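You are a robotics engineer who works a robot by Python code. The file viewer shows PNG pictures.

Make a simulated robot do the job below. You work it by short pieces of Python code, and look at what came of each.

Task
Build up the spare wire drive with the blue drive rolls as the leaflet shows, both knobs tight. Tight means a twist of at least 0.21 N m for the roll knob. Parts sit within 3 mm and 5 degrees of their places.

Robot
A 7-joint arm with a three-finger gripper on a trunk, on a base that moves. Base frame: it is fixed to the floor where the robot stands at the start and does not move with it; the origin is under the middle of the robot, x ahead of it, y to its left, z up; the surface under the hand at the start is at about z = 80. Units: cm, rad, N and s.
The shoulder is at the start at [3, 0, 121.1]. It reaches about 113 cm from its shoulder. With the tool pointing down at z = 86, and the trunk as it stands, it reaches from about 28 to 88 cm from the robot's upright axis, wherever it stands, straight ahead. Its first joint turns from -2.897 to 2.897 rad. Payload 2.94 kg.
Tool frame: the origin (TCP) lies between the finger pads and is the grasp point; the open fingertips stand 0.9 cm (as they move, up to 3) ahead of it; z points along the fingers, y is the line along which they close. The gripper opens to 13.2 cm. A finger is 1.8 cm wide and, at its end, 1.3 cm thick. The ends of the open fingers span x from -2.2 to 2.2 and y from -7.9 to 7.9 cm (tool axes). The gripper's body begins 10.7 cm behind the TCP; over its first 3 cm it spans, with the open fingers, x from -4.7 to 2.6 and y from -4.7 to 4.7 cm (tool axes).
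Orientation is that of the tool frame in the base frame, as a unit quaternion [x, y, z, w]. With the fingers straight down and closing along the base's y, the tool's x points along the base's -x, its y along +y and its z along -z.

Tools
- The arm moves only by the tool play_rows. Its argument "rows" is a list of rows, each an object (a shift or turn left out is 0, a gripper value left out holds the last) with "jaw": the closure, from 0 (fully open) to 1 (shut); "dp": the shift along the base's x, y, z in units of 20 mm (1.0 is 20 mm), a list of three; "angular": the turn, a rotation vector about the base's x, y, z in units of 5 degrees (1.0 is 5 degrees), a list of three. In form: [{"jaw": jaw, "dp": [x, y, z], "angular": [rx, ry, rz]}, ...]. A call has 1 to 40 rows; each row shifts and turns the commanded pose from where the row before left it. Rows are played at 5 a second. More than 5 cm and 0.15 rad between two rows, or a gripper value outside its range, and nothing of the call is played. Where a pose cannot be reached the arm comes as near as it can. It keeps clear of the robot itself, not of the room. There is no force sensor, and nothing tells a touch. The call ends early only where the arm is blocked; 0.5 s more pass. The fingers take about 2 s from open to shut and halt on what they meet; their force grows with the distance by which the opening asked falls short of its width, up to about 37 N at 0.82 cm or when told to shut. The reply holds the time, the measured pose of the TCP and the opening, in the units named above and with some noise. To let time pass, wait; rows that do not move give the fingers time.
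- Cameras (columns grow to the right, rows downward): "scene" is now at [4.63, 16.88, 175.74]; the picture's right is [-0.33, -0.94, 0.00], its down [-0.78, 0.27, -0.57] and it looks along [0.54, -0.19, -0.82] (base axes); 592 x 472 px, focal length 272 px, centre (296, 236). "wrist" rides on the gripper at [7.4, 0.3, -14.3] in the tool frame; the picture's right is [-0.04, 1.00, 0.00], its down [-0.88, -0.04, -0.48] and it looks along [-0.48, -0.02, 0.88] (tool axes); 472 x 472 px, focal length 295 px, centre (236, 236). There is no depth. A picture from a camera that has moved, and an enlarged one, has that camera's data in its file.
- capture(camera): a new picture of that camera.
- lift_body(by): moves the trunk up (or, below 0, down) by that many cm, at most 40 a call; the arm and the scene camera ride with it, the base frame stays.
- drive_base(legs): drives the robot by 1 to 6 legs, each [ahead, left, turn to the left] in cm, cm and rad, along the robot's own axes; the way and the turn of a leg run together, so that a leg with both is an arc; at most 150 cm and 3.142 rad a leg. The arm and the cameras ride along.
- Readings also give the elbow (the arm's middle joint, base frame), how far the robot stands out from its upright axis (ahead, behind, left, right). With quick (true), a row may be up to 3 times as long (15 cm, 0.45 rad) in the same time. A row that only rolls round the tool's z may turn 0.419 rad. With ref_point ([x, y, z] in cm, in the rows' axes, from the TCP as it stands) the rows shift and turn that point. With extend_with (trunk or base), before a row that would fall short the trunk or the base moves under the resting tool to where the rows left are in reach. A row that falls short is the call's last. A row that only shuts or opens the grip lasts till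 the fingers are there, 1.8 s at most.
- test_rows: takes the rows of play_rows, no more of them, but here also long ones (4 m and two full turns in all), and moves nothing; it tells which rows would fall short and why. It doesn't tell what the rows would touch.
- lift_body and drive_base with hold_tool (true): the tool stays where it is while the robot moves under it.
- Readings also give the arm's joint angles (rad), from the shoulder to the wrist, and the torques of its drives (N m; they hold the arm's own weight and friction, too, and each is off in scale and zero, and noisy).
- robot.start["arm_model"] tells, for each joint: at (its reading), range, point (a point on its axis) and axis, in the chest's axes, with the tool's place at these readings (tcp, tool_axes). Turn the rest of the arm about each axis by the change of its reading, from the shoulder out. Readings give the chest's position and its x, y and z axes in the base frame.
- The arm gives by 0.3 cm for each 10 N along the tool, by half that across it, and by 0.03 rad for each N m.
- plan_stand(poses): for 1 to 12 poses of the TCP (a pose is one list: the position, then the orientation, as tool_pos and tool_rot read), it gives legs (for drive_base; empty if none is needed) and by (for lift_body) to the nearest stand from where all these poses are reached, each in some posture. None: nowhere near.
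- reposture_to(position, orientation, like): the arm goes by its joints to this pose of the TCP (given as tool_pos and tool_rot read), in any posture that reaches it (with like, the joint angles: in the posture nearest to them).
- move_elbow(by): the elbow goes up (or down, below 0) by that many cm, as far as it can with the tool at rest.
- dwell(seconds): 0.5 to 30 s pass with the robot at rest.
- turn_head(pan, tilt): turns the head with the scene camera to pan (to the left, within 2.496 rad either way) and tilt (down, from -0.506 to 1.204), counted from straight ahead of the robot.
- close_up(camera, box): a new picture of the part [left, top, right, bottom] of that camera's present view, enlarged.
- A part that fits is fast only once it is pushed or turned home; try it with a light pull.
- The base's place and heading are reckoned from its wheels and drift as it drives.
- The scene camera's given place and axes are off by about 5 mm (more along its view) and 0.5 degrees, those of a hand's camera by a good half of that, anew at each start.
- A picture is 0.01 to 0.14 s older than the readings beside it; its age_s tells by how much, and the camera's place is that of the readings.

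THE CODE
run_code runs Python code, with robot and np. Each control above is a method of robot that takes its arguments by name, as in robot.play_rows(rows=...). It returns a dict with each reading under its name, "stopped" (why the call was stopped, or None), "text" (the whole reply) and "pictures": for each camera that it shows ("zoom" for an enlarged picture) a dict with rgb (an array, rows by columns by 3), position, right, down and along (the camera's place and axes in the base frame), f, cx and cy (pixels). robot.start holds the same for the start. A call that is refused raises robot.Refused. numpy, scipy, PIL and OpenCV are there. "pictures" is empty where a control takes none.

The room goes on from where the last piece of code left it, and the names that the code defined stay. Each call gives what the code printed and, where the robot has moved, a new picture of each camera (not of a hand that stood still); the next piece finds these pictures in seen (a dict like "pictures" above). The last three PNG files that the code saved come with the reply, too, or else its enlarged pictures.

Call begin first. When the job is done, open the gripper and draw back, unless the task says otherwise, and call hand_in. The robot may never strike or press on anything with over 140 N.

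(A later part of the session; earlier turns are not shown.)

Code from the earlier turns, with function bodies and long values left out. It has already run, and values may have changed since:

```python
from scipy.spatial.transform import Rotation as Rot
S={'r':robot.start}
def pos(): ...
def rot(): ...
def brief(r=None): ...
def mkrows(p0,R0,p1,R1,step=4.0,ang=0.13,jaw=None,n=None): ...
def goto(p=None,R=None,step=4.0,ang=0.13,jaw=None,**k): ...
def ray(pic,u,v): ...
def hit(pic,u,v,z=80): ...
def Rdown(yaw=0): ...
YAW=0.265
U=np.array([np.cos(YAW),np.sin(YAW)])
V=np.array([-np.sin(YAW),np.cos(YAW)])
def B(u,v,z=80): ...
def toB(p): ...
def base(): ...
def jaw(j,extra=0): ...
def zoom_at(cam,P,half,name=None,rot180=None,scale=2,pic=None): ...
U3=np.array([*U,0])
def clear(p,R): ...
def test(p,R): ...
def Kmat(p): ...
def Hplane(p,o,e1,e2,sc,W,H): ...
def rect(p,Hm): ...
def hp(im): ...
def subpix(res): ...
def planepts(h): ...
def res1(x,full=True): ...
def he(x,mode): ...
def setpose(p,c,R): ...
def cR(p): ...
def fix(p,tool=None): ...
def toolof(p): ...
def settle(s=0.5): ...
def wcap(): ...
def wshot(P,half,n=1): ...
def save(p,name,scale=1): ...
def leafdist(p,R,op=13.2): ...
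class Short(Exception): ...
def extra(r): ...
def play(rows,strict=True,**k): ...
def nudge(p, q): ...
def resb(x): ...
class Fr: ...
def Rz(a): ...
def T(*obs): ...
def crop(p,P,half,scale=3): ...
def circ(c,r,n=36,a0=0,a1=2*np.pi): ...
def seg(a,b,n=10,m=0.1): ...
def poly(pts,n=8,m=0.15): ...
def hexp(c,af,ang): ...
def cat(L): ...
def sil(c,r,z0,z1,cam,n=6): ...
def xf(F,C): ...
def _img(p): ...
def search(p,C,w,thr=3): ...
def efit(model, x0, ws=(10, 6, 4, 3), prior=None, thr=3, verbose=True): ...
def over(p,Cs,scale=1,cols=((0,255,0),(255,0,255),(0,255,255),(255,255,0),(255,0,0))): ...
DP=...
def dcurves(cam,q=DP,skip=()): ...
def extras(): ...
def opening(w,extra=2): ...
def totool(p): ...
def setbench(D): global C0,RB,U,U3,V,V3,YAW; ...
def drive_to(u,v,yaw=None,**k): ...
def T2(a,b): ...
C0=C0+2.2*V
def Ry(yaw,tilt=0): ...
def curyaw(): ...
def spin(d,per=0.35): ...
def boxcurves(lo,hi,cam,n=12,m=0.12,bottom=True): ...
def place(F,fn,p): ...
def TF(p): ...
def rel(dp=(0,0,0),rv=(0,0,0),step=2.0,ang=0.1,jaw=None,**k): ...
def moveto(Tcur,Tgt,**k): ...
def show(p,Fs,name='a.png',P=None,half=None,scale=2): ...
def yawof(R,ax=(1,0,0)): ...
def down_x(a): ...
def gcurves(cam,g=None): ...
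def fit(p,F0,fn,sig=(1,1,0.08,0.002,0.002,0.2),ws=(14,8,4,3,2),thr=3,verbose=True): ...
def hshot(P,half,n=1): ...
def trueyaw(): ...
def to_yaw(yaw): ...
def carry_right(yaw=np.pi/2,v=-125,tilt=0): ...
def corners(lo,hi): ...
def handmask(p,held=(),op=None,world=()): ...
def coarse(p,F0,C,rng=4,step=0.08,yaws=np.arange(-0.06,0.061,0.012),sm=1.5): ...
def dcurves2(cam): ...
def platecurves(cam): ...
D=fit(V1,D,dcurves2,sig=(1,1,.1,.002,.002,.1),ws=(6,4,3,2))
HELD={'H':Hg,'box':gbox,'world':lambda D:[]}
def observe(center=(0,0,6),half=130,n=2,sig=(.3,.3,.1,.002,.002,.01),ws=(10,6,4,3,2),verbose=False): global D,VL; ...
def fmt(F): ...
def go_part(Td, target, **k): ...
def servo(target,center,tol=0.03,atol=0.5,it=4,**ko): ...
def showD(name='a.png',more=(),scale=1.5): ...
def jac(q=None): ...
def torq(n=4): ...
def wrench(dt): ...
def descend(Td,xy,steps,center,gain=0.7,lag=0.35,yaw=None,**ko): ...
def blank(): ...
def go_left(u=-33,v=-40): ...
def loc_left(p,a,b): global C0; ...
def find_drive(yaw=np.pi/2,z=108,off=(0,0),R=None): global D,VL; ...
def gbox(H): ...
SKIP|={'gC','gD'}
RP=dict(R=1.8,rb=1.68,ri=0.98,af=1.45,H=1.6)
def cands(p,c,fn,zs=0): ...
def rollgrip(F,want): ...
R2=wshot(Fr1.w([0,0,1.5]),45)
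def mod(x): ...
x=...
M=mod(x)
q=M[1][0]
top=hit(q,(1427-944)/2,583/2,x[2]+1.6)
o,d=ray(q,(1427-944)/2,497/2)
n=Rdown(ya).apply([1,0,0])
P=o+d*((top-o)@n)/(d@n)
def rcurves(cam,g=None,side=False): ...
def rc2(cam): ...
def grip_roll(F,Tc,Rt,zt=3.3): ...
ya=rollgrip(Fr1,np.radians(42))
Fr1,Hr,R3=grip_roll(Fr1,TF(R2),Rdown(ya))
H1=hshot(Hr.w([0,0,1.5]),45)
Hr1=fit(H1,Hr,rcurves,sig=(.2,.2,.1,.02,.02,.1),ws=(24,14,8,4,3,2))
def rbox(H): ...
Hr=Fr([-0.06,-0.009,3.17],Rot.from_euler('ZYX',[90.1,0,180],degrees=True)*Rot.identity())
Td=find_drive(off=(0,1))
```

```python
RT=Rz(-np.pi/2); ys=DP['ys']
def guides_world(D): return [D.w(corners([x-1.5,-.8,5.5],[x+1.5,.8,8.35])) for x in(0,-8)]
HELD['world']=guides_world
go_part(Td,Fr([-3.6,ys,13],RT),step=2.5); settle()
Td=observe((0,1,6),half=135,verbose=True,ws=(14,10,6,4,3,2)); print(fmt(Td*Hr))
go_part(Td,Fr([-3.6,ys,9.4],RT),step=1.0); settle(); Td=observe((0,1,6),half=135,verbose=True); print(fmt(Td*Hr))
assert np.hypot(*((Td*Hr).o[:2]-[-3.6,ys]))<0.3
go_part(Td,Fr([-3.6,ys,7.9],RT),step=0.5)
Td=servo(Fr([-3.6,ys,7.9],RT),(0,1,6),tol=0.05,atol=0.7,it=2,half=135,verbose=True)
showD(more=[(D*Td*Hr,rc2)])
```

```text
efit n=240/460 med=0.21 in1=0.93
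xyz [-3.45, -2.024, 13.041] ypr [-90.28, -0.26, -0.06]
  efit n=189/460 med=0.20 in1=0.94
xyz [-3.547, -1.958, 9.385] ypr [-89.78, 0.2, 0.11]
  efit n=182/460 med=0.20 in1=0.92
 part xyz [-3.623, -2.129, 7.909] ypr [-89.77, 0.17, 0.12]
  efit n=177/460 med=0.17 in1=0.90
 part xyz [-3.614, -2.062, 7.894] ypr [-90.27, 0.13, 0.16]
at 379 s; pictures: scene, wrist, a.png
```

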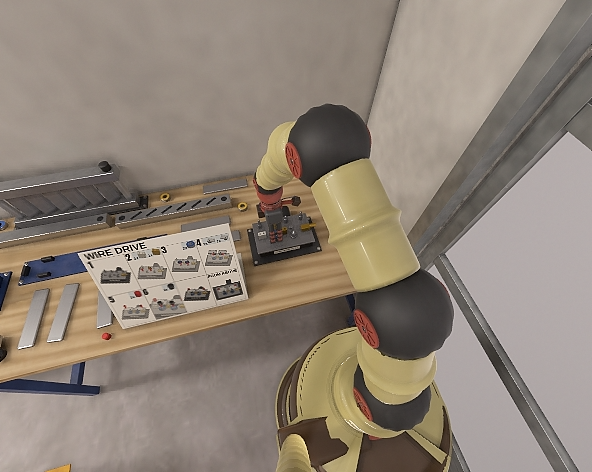

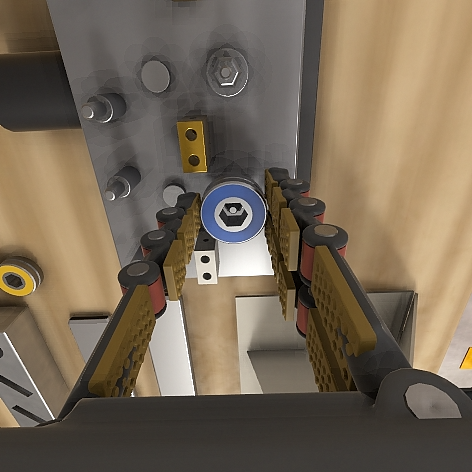

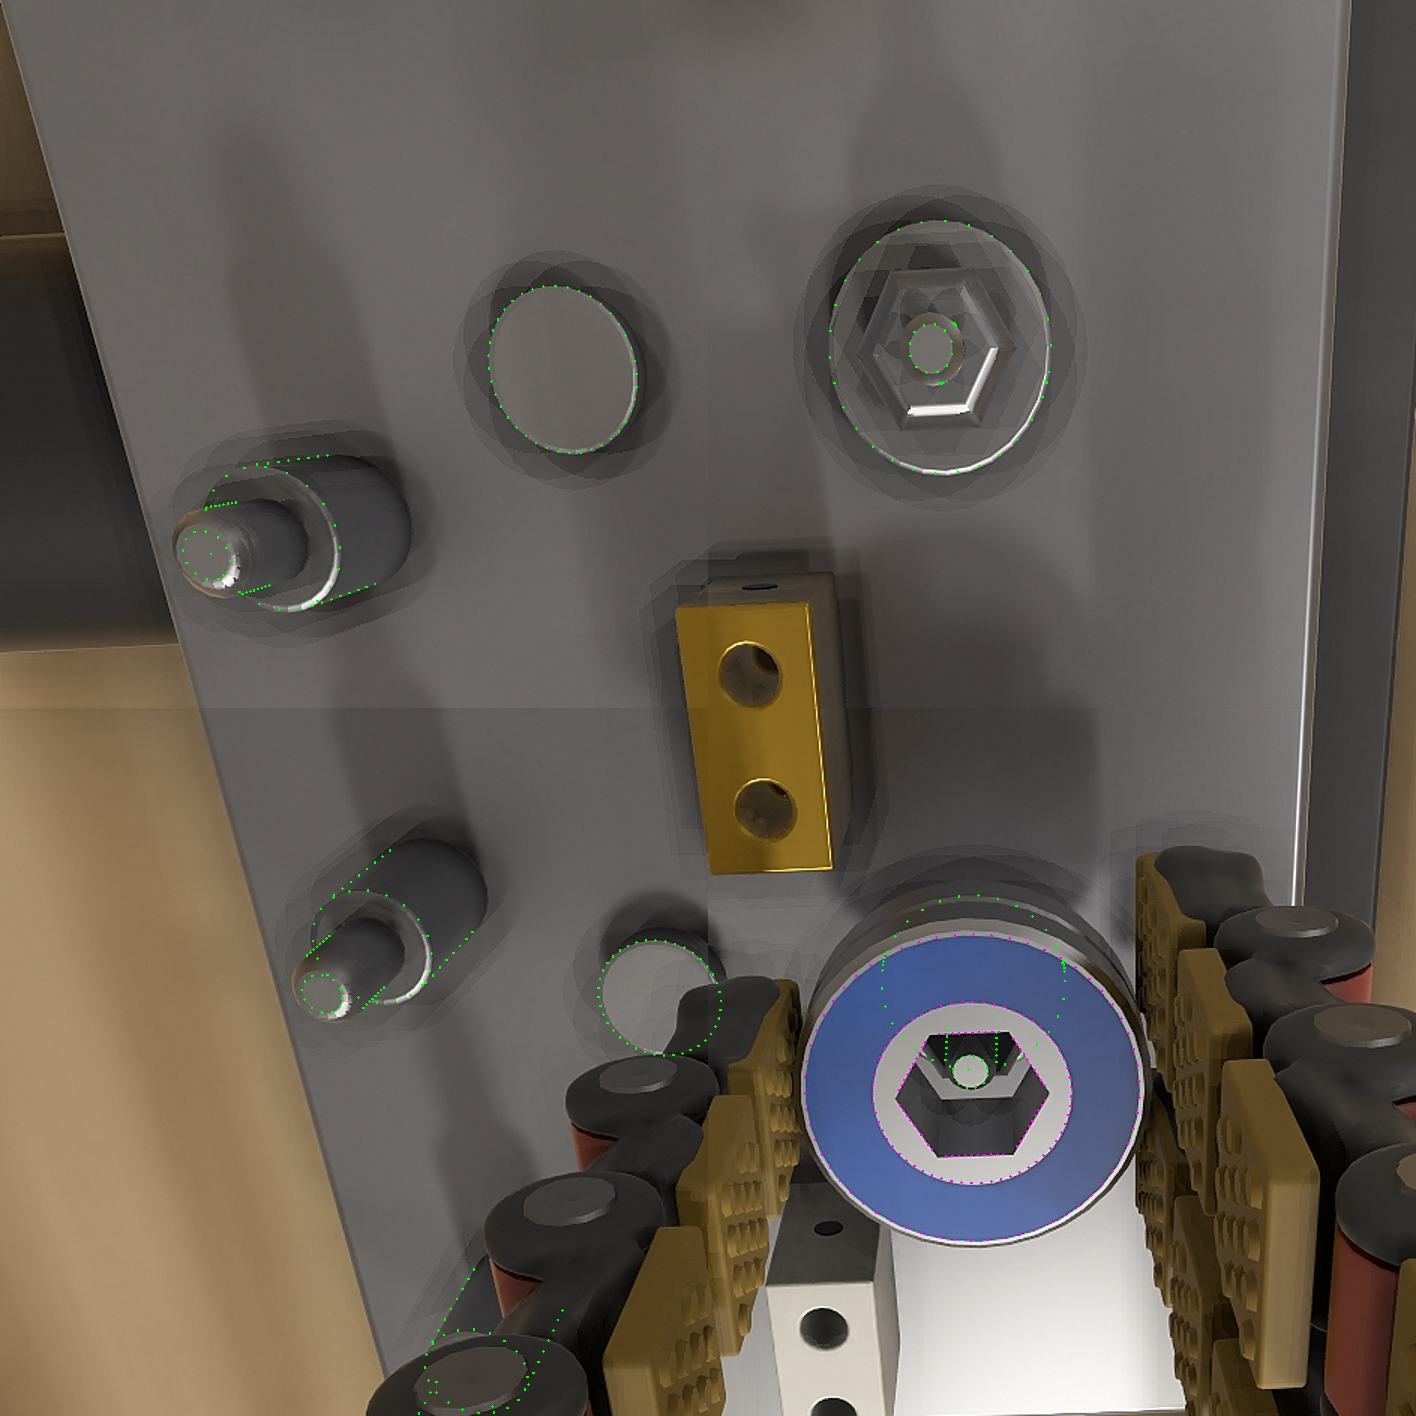

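```python
Td=descend(Td,(-3.6,ys),[0.35]*5+[0.2]*3,(0,1,6),half=135,lag=0.35)
H2=hshot(Hr.w([0,0,1.5]),45); Hn=fit(H2,Hr,rcurves,sig=(.2,.2,.1,.02,.02,.1),ws=(14,8,4,3,2)); print(Hn); show(H2,[(Hn,rc2)])
```

```text
cmd z 7.54 xyz [-3.581, -2.111, 7.523] ypr [-90.27, 0.14, 0.17] F [-0.2 -0.2 -0.3]
 cmd z 7.19 xyz [-3.617, -2.01, 7.176] ypr [-90.26, 0.14, -0.14] F [-1.7 -1.1  0.3]
 cmd z 6.84 xyz [-3.617, -2.035, 6.828] ypr [-90.25, 0.12, -0.14] F [-1.2 -1.   0.5]
 cmd z 6.49 xyz [-3.585, -2.045, 6.484] ypr [-90.28, 0.1, -0.2] F [ 0.  -1.2  0.3]
 cmd z 6.14 xyz [-3.607, -2.062, 6.176] ypr [-90.27, 0.16, -0.1] F [-0.8 -1.8 -2.8]
 cmd z 5.94 xyz [-3.61, -2.056, 6.164] ypr [-90.29, 0.12, -0.09] F [-0.1  2.1 -8.4]
 cmd z 5.74 xyz [-3.612, -2.049, 6.161] ypr [-90.3, 0.19, -0.08] F [ -1.5   1.  -11.9]
 lagging
  efit n=112/120 med=0.11 in1=1.00
Fr([-0.065, -0.004, 3.151], zyx deg [89.95, 0.13, 179.93])
at 393 s; pictures: scene, wrist, a.png
```

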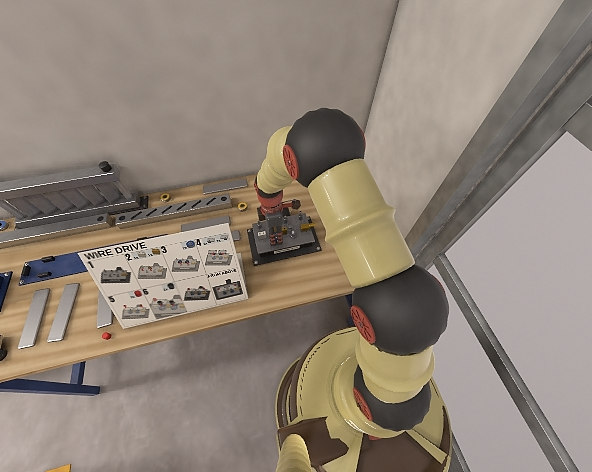

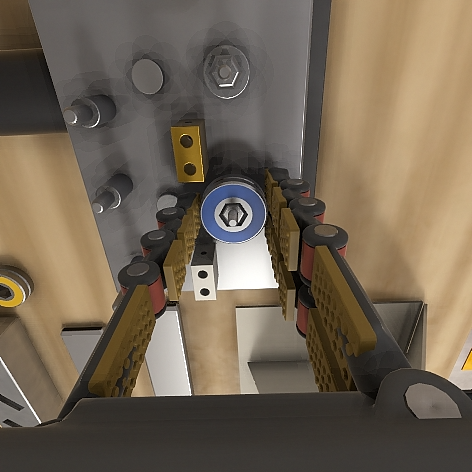

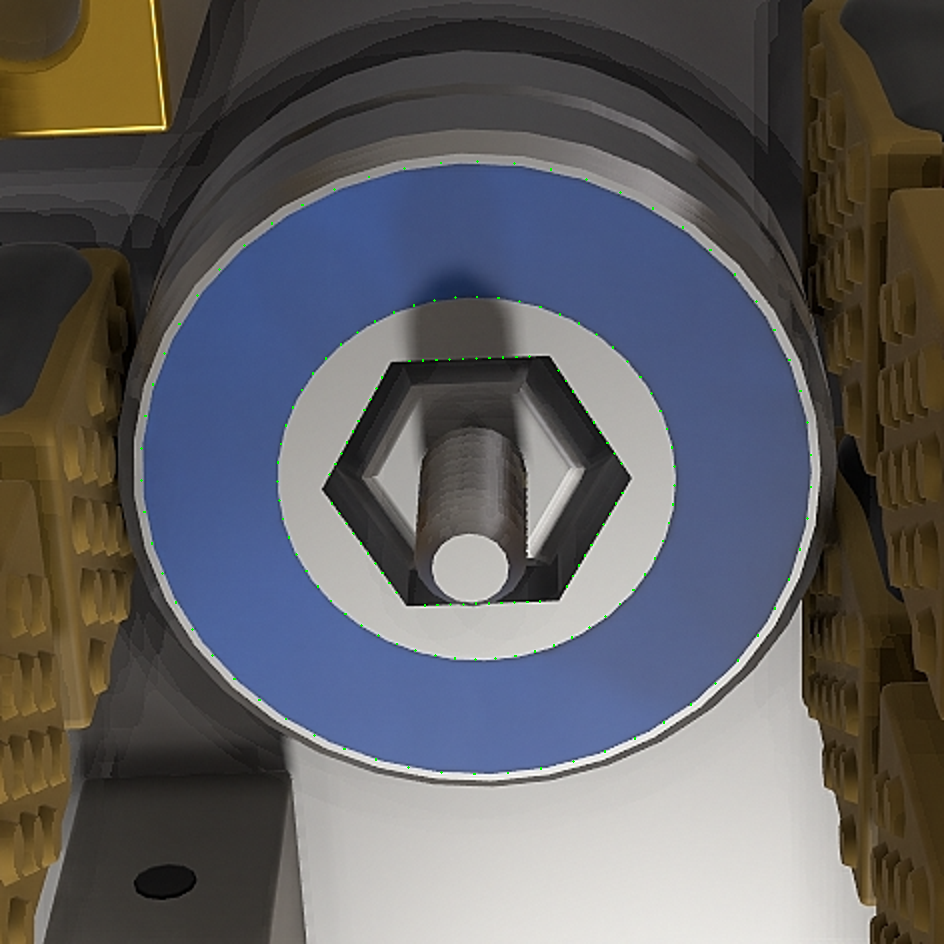

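```python
rel([0,0,0.4],step=0.3); opening(4.8,2); rel([0,0,3],step=1); rel([0,0,9],step=3); HELD['H']=None
SKIP|={'cL'}
goto(B(27,-119,118),Ry(np.pi/2)); to_yaw(0.0); opening(13.2)
go_left(-31,-35)
goto(B(10,-30,118),Ry(0)); settle(); U1=wcap()
goto(B(36,-10,118),Ry(0)); settle()
A4=wshot(B(45,-14,81),150,2); save(A4,'a.png',1.5); save(U1,'b.png',2)
```

```text
base [9.16, -9.56, 0.326] [-31.43 -35.28   0.  ] None []
at 414 s; pictures: scene, wrist, a.png, b.png
```

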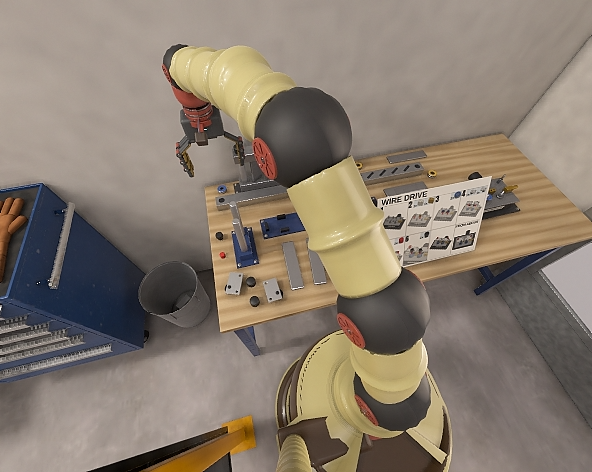

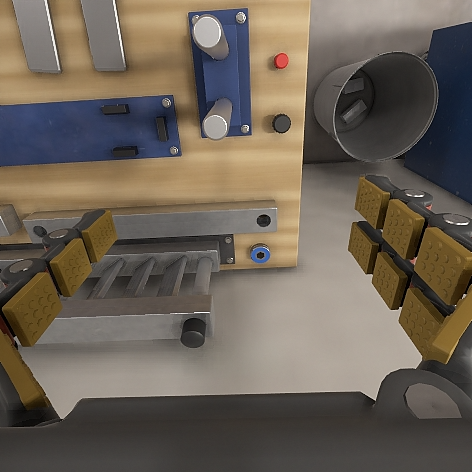

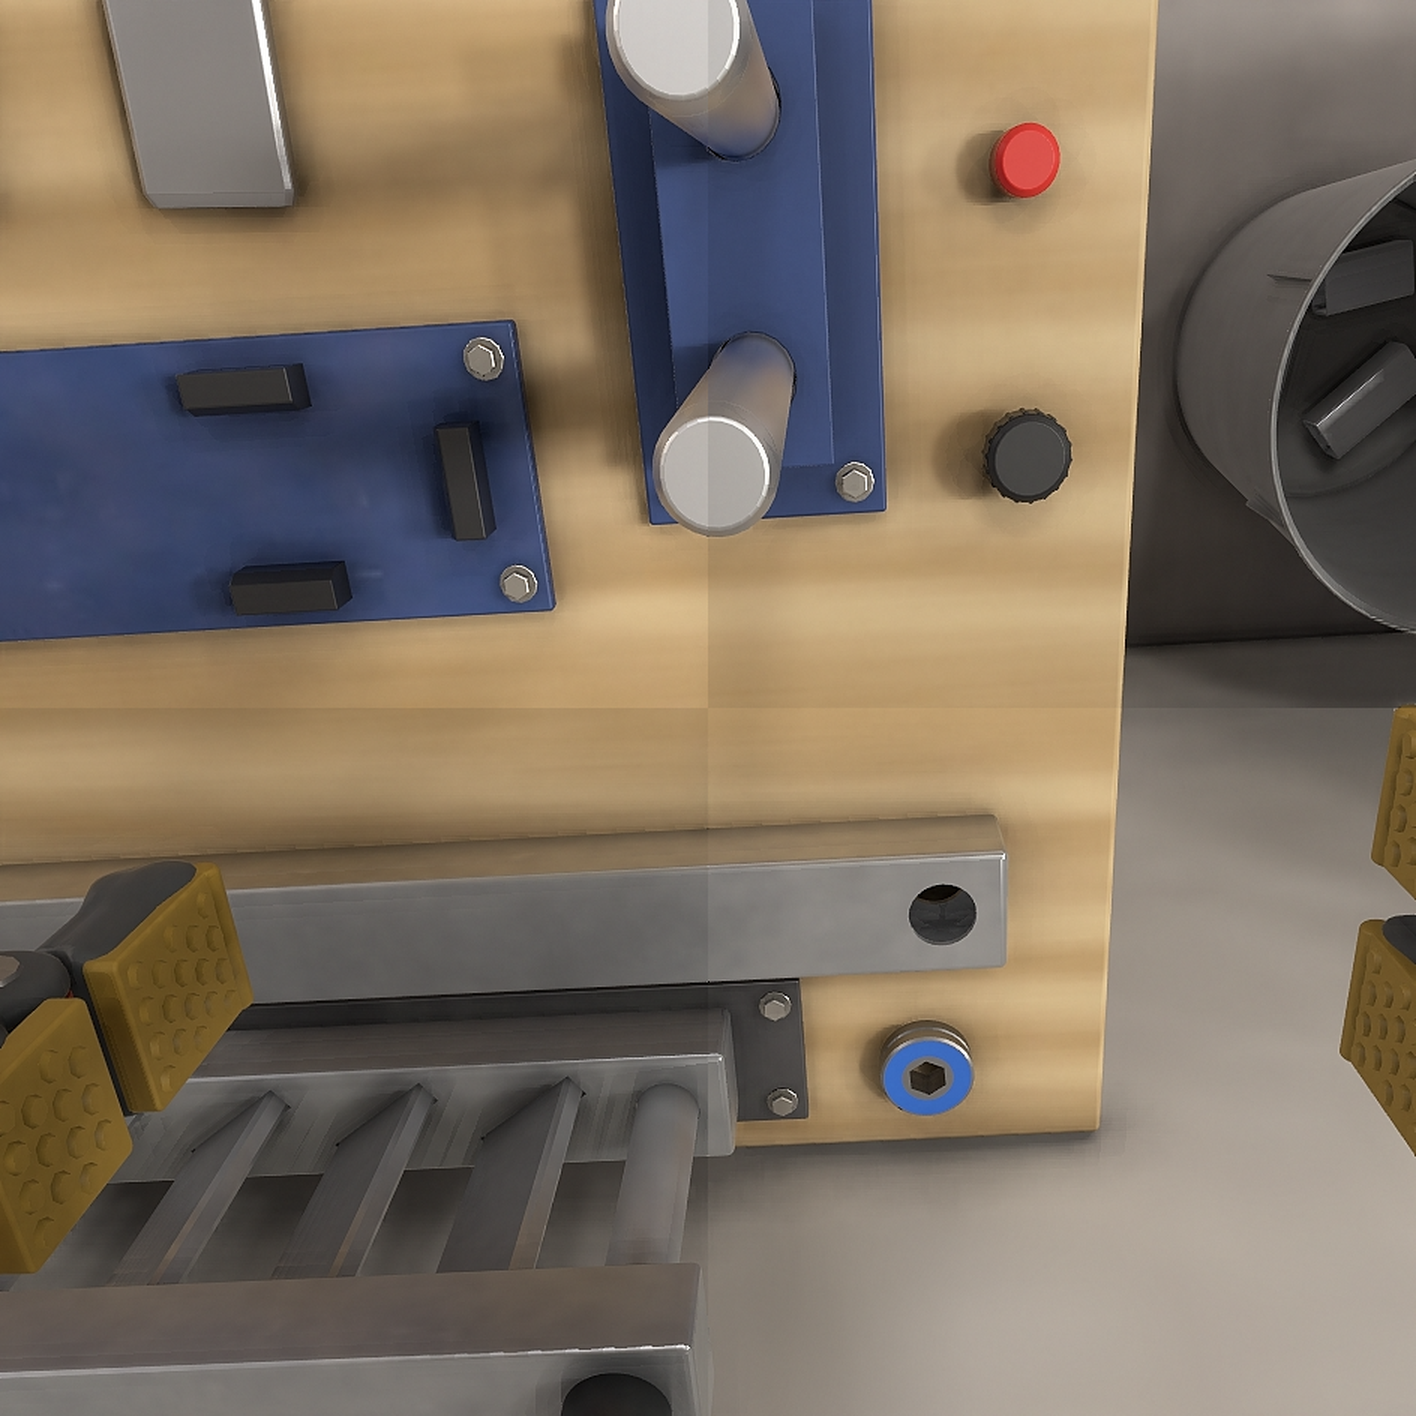

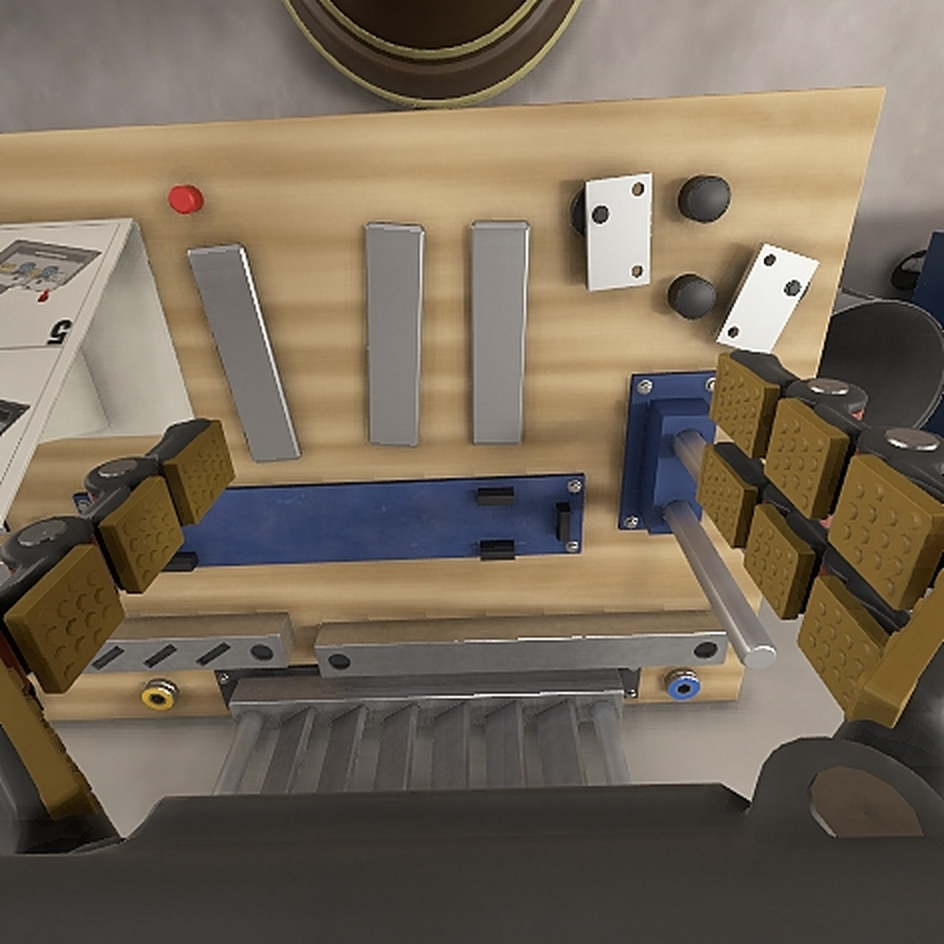

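```python
c=hit(A4,927/1.5,1078/1.5,81.75); d=toB(c)[:2]-[61.68,-7.85]; print(d); C0=C0+d[0]*U+d[1]*V
for n,uv,z in[('corner',(1100,1129),80.1),('wall',(1135,645),0),('wall',(1330,636),0),('plate',(807,1117),80.6),('base top',(722,1056),84.8),('bar',(1005,964),84.2),('rod2',(714,473),103.3)]: print(n,toB(hit(A4,uv[0]/1.5,uv[1]/1.5,z)))
for uv in[(688,1346),(699,1264)]:
    o,dd=ray(A4,uv[0]/1.5,uv[1]/1.5); t=(58.4-toB(o)[0])/(dd@U3); print('top bar',toB(o+t*dd))
Fr2=fit(A4,cands(A4,[c[0],c[1],80.12],rcurves),rcurves,ws=(3,2,2)); print(Fr2,np.degrees(yawof(Fr2.R)-YAW))
goto(B(28,-14,118),Ry(0))
drive_to(-25,-33)
Rt=Ry(0,np.radians(10)); print(robot.test_rows(rows=mkrows(pos(),rot(),B(61.2,-7.85,100),Rt,n=1)+mkrows(B(61.2,-7.85,100),Rt,B(61.2,-7.85,83.6),Rt,n=1))['text']); print(S['r']['text'])
```

```text
[-0.36  1.82]
corner [65.81 -0.05 80.1 ]
wall [66.37 17.5   0.  ]
wall [66.41 35.86  0.  ]
plate [ 64.2  -13.08  80.6 ]
base top [ 58.31 -16.11  84.8 ]
bar [55.06 -4.95 84.2 ]
rod2 [ 33.82 -13.17 103.3 ]
top bar [ 58.4  -16.16 100.88]
top bar [ 58.4  -16.11  97.21]
  efit n=117/120 med=0.08 in1=1.00
Fr([87.876, 47.707, 80.053], zyx deg [23.09, 0.03, -0.0]) 4.5594367174409465
base [13.96, -3.03, 0.324] [-24.45 -32.43   0.  ] None []
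every row is in reach
t: 417.4
tool_pos: [62.41, 37.03, 118.24]
tool_rot: [-0.164, 0.987, -0.001, -0.003]
opening: 13.16
joint angles: [-0.384, 0.208, 0.349, 1.429, 0.002, 1.154, 0.379]
joint torques: [1.69, -25.0, -21.83, -13.34, 0.04, 0.06, 0.04]
elbow: [31.87, 10.91, 158.52]
trunk travel left (down, up): [-26.0, 28.0]
robot x, y, heading: [13.96, -3.03, 0.324]
stands out: [64.6, 29.7, 31.5, 27.0]
chest position: [14.42, -2.47, 119.48]
chest axes: [[0.9482, 0.3177, -0.0053], [-0.3177, 0.9482, -0.0031], [0.004, 0.0046, 1.0]]
head pan, tilt: [-0.25, 1.0]
at 417 s; pictures: scene, wrist
```

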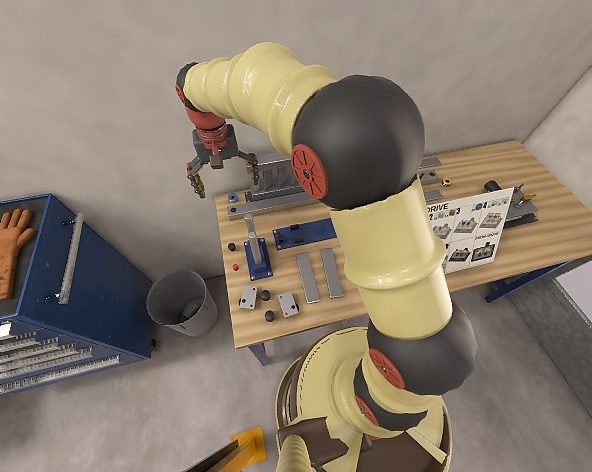

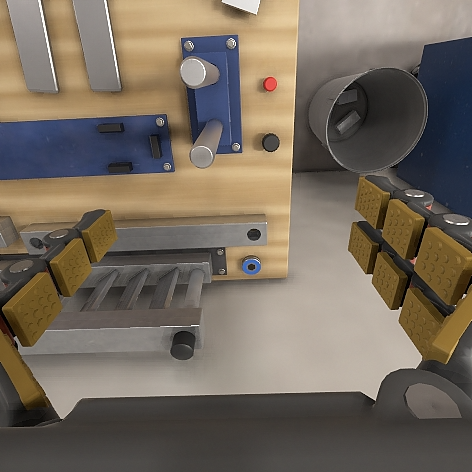

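```python
opening(5.2)
Rt=Ry(np.radians(-10),np.radians(10))
goto(B(50,-7.5,116),Rt); settle()
p=wshot(Fr2.w([0,0,1.6]),45); cam=Fr2.l(p['position']); F=coarse(p,Fr2,rc2(cam),rng=2,yaws=[0]); Fr2=fit(p,F,rcurves,ws=(6,4,3,2)); print(Fr2,toB(Fr2.o))
d=toB(Fr2.o)[:2]-[61.68,-7.85]; C0=C0+d[0]*U+d[1]*V
def tcp_for(F,Rt,h=1.12,zt=2.5): return F.w([0,0,h])-Rt.apply([0,0,zt])
goto(tcp_for(Fr2,Rt)+[0,0,24]-3*U3,Rt,step=2.5); goto(tcp_for(Fr2,Rt)+[0,0,12]-1.5*U3,Rt,step=2); settle(); print(S['r']['text'])
R1=wshot(Fr2.w([0,0,1.5]),45); Fr2=fit(R1,Fr2,rcurves,ws=(14,8,4,3,2)); print(Fr2); show(R1,[(Fr2,rc2)])
s=zoom_at('scene',pos()+[0,0,5],45,'b.png')
```

```text
coarse [0.91 0.   0.24 0.  ]
  efit n=119/120 med=0.05 in1=1.00
Fr([87.908, 47.918, 80.04], zyx deg [23.61, 0.03, 0.0]) [61.86 -7.62 80.04]
t: 426.2
tool_pos: [85.91, 47.45, 95.45]
tool_rot: [-0.074, 0.993, 0.007, 0.087]
opening: 5.21
joint angles: [-0.323, 0.967, 0.253, 0.785, -0.099, 0.976, 0.545]
joint torques: [1.4, -39.0, -25.46, -13.53, -0.13, -0.32, 0.07]
elbow: [49.18, 22.68, 135.87]
trunk travel left (down, up): [-26.0, 28.0]
robot x, y, heading: [13.94, -3.05, 0.324]
stands out: [87.7, 29.7, 31.4, 27.0]
chest position: [14.57, -2.44, 119.51]
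chest axes: [[0.9482, 0.3177, -0.007], [-0.3177, 0.9482, -0.0031], [0.0057, 0.0051, 1.0]]
head pan, tilt: [-0.25, 1.0]
  efit n=115/120 med=0.06 in1=1.00
Fr([87.854, 47.978, 80.098], zyx deg [23.5, 0.02, 0.0])
at 426 s; pictures: scene, wrist, a.png, b.png
```

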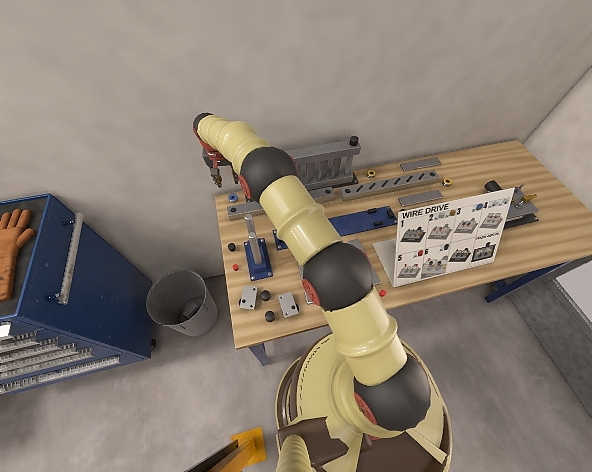

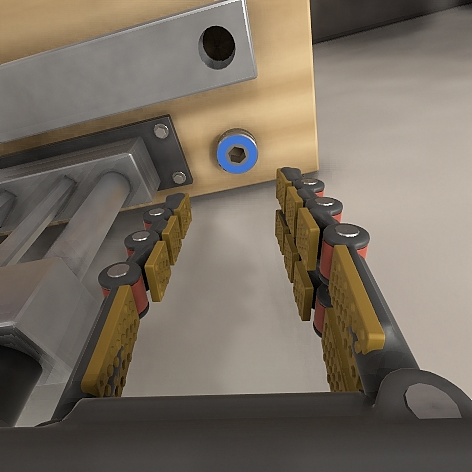

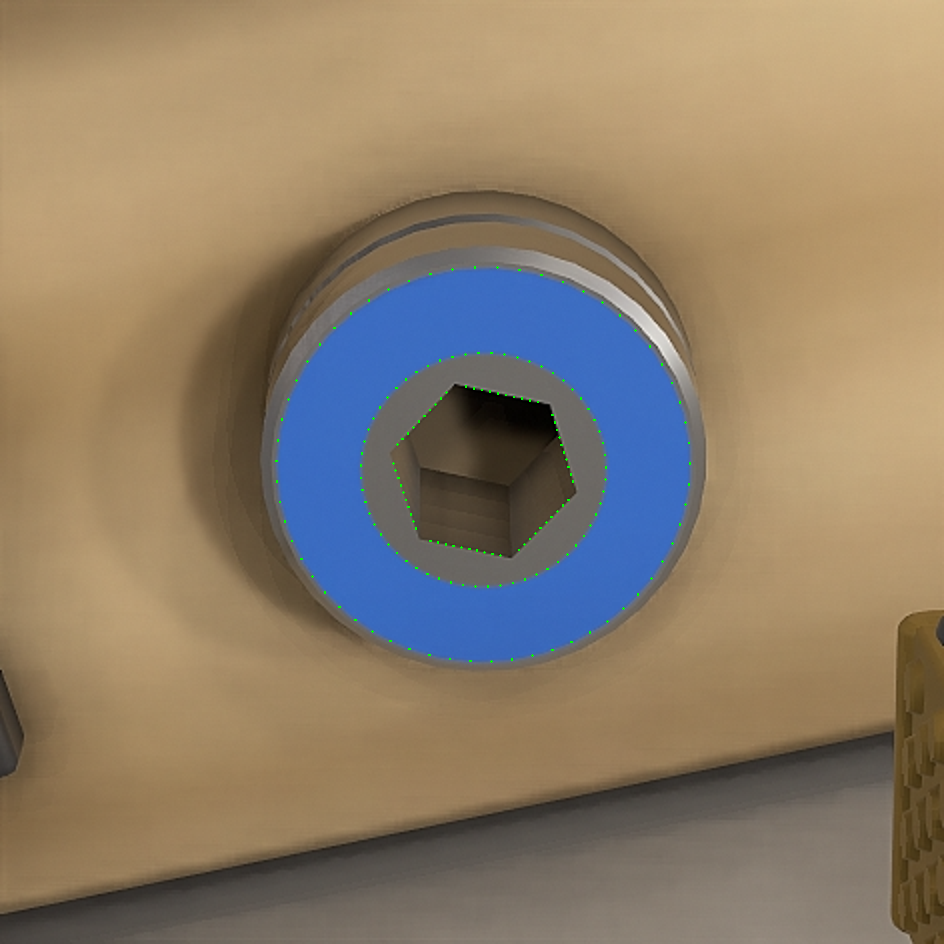

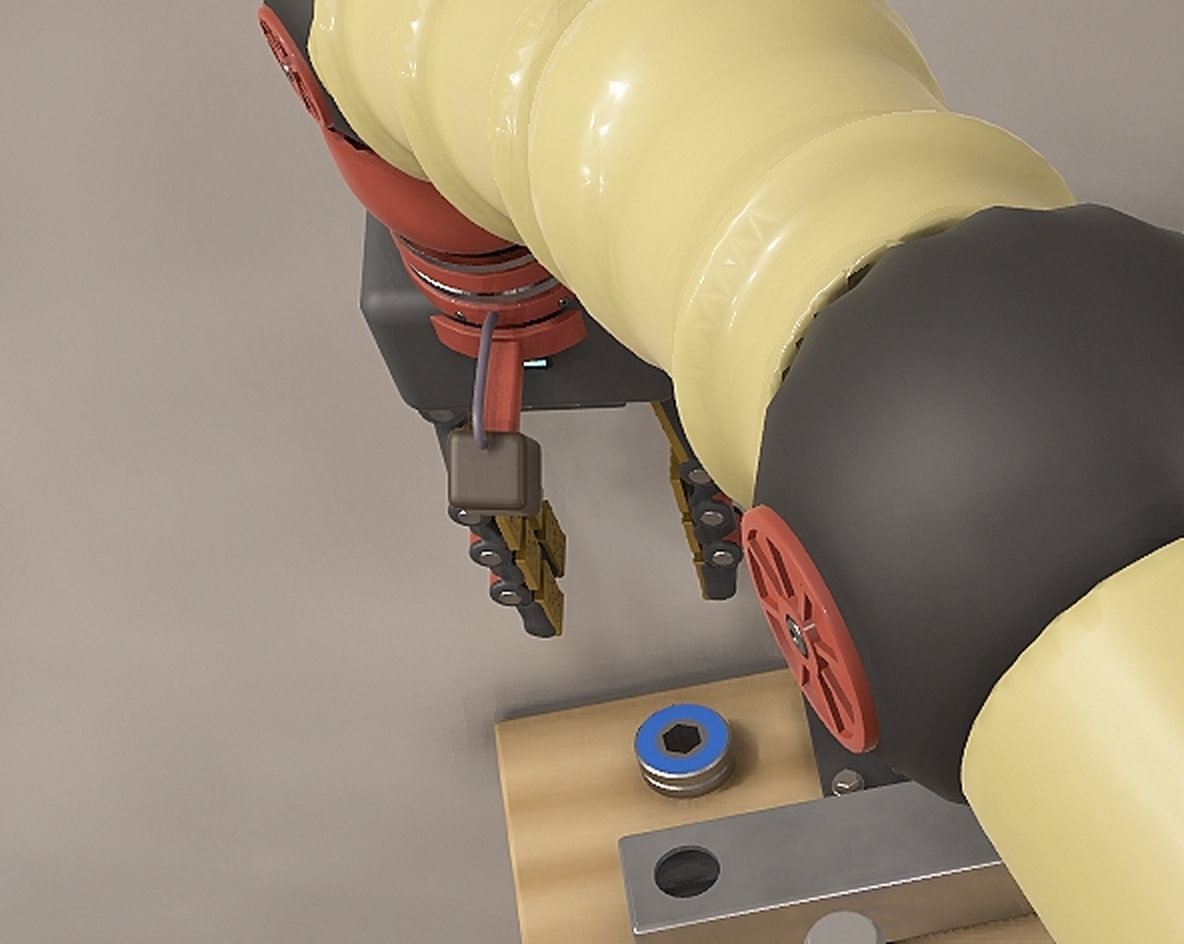

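```python
def grip2(F,Tc,Rt,fn,h,zt=2.5,half=45,cen=1.5,tol=0.08,ws=(20,14,8,4,3,2),sig=(1,1,0.08,0.002,0.002,0.2)):
    for i in range(4):
        moveto(Tc,Fr(tcp_for(F,Rt,h,zt),Rt),step=1.0); settle()
        p=wshot(F.w([0,0,cen]),half); F=fit(p,Fr(F.o,Rz(yawof(F.R))),fn,ws=ws,sig=sig); Tc=TF(p); H=Tc.inv()*F
        e=tcp_for(F,Rt,h,zt)-Tc.o; print(F,H,e)
        if np.hypot(*e[:2])<tol and abs(e[2])<0.13: break
    return F,H,p
moveto(TF(R1),Fr(tcp_for(Fr2,Rt)+[0,0,3],Rt),step=1.5); settle(); print(S['r']['stands out'],S['r']['elbow'],toB(base()[:2]))
R2=wshot(Fr2.w([0,0,1.5]),45); Fr2=fit(R2,Fr2,rcurves,ws=(14,8,4,3,2)); print(Fr2)
Fr2,Hr,R3=grip2(Fr2,TF(R2),Rt,rcurves,1.12)
opening(4.5,1); opening(4.15,1); r=jaw(1.0,2); brief()
rel(np.array([0,0,3]),step=1.0); rel(np.array([0,0,8])-1.0*U3,step=2); settle()
H1=hshot(Hr.w([0,0,1.5]),45); Hr1=fit(H1,Hr,rcurves,sig=(.2,.2,.1,.03,.03,.1),ws=(24,14,8,4,3,2)); print(Hr1); show(H1,[(Hr1,rc2)])
```

```text
[89.3, 29.7, 31.3, 27.0] [51.68, 23.53, 129.33] [-24.65 -32.67   0.  ]
  efit n=115/120 med=0.10 in1=1.00
Fr([87.886, 47.954, 80.097], zyx deg [23.3, 0.03, 0.01])
  efit n=107/120 med=0.13 in1=1.00
Fr([87.945, 48.004, 80.09], zyx deg [23.43, -0.01, 0.01]) Fr([0.209, -0.161, 3.618], zyx deg [164.93, -9.61, -177.44]) [ 0.01 -0.16 -0.02]
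  efit n=102/120 med=0.14 in1=1.00
Fr([87.808, 47.978, 79.994], zyx deg [23.44, 0.0, -0.01]) Fr([0.162, -0.023, 3.757], zyx deg [164.92, -9.65, -177.38]) [ 0.06 -0.02 -0.15]
  efit n=111/120 med=0.14 in1=1.00
Fr([87.853, 48.018, 80.054], zyx deg [23.45, -0.0, 0.0]) Fr([0.169, 0.025, 3.634], zyx deg [164.9, -9.64, -177.43]) [ 0.02  0.03 -0.03]
t 436.1 pos [87.57, 47.94, 83.68] q [-0.074, 0.993, 0.003, 0.089] open 3.93 stopped None
  efit n=113/120 med=0.15 in1=1.00
Fr([0.212, -0.015, 3.653], zyx deg [165.3, -9.73, -177.06])
at 439 s; pictures: scene, wrist, a.png
```

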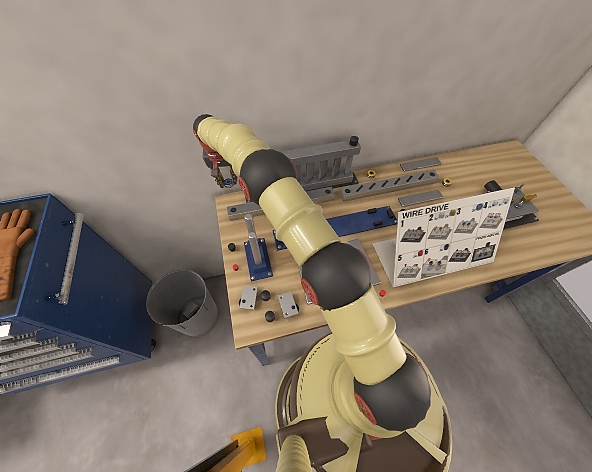

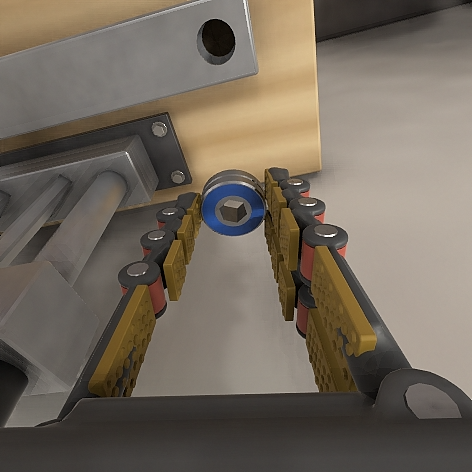

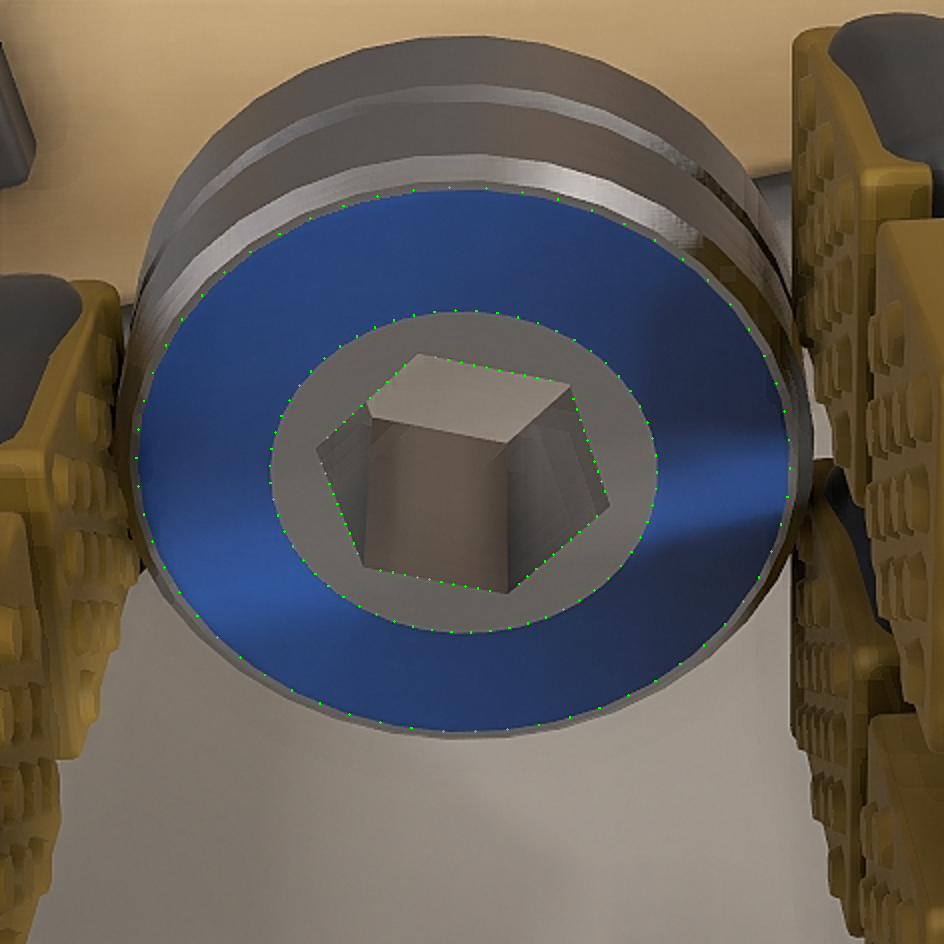

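```python
Hr=Hr1; HELD.update(H=Hr,box=rbox)
goto(B(56,-7.5,112),step=3); goto(B(46,-9,118),step=3)
goto(B(30,-18,118),Ry(0))
drive_to(-33,-36)
carry_right()
Td=find_drive(off=(0,0))
for a in range(30,390,60):
    Tt=Fr([0,0,0],Rz(np.radians(a)))*Hr.inv(); print(a,Tt.R.apply([1,0,0]))
over(VL,[place(D,dcurves2,VL),place(D,platecurves,VL)]).save('b.png')
```

```text
base [6.97, -8.99, 0.323] [-33.15 -36.09   0.  ] None []
[-0.084, -0.166, 0.438, 1.82, 0.0, 1.056, -1.487]
base [35.15, -95.62, 0.304] [ -33.95 -127.19    0.  ] None []
  coarse [ 0.46  0.64 -0.72  0.01]
  efit n=265/422 med=0.17 in1=0.91
Fr([91.366, -68.772, 79.984], zyx deg [-70.66, 0.03, -0.06])
30 [-0.95 -0.26 -0.18]
90 [-0.25 -0.95 -0.18]
150 [ 0.7  -0.69 -0.18]
210 [ 0.95  0.26 -0.18]
270 [ 0.25  0.95 -0.18]
330 [-0.7   0.69 -0.18]
at 458 s; pictures: scene, wrist, b.png
```

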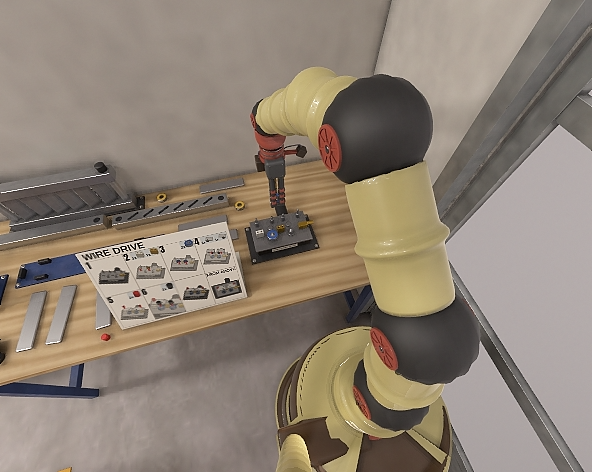

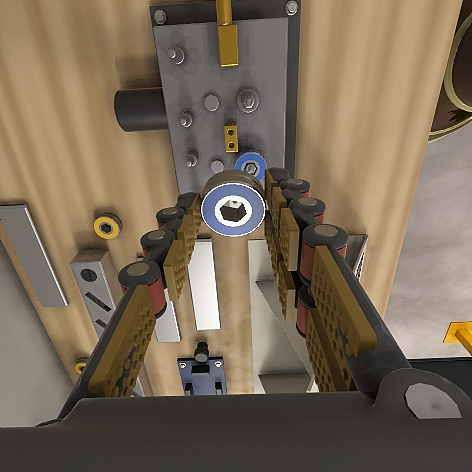

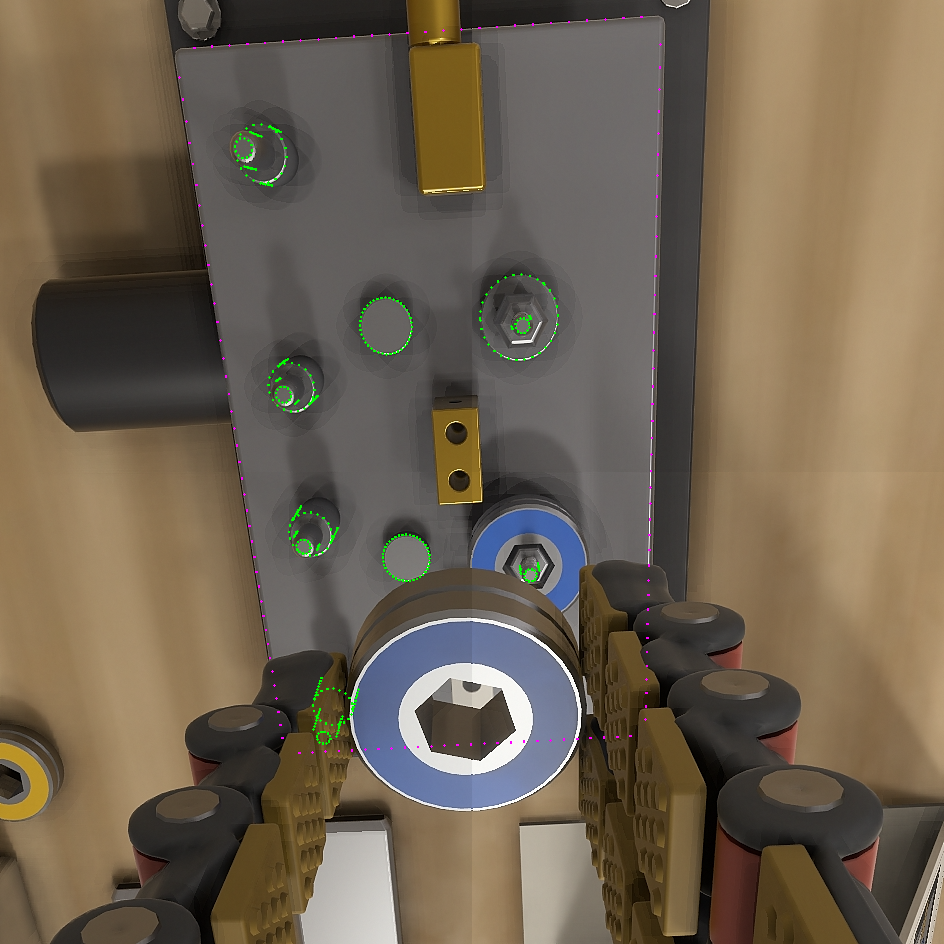

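```python
RT=Rz(np.radians(210))
H1=hshot(Hr.w([0,0,1.5]),45); Hn=fit(H1,Hr,rcurves,sig=(.2,.2,.1,.03,.03,.1),ws=(8,4,3,2)); print(Hn)
go_part(Td,Fr([3.6,ys,14],RT),step=2.5); settle()
Td=observe((3,2.5,6),half=150,n=3,verbose=True,ws=(14,10,6,4,3,2)); print(fmt(Td*Hr))
go_part(Td,Fr([3.6,ys,9.4],RT),step=1.0); settle(); Td=observe((3,2.5,6),half=150,n=3,verbose=True); print(fmt(Td*Hr))
assert np.hypot(*((Td*Hr).o[:2]-[3.6,ys]))<0.3
go_part(Td,Fr([3.6,ys,7.9],RT),step=0.5)
Td=servo(Fr([3.6,ys,7.9],RT),(3,2.5,6),tol=0.05,atol=0.7,it=2,half=150,n=3,verbose=True)
showD(more=[(D*Td*Hr,rc2)],scale=1)
```

```text
efit n=108/120 med=0.17 in1=1.00
Fr([0.214, -0.016, 3.654], zyx deg [165.4, -9.79, -177.11])
  efit n=205/422 med=0.26 in1=0.85
xyz [3.602, -2.002, 13.943] ypr [-150.16, 0.11, 0.24]
  efit n=155/422 med=0.30 in1=0.87
xyz [3.514, -1.961, 9.273] ypr [-150.13, -0.26, -0.08]
  efit n=139/422 med=0.29 in1=0.86
 part xyz [3.575, -2.12, 7.919] ypr [-149.62, 0.05, -0.33]
  efit n=151/422 med=0.37 in1=0.79
 part xyz [3.642, -2.083, 7.889] ypr [-150.16, -0.35, 0.0]
  efit n=133/422 med=0.29 in1=0.83
 part xyz [3.57, -2.058, 7.961] ypr [-150.14, 0.37, 0.11]
at 466 s; pictures: scene, wrist, a.png
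```

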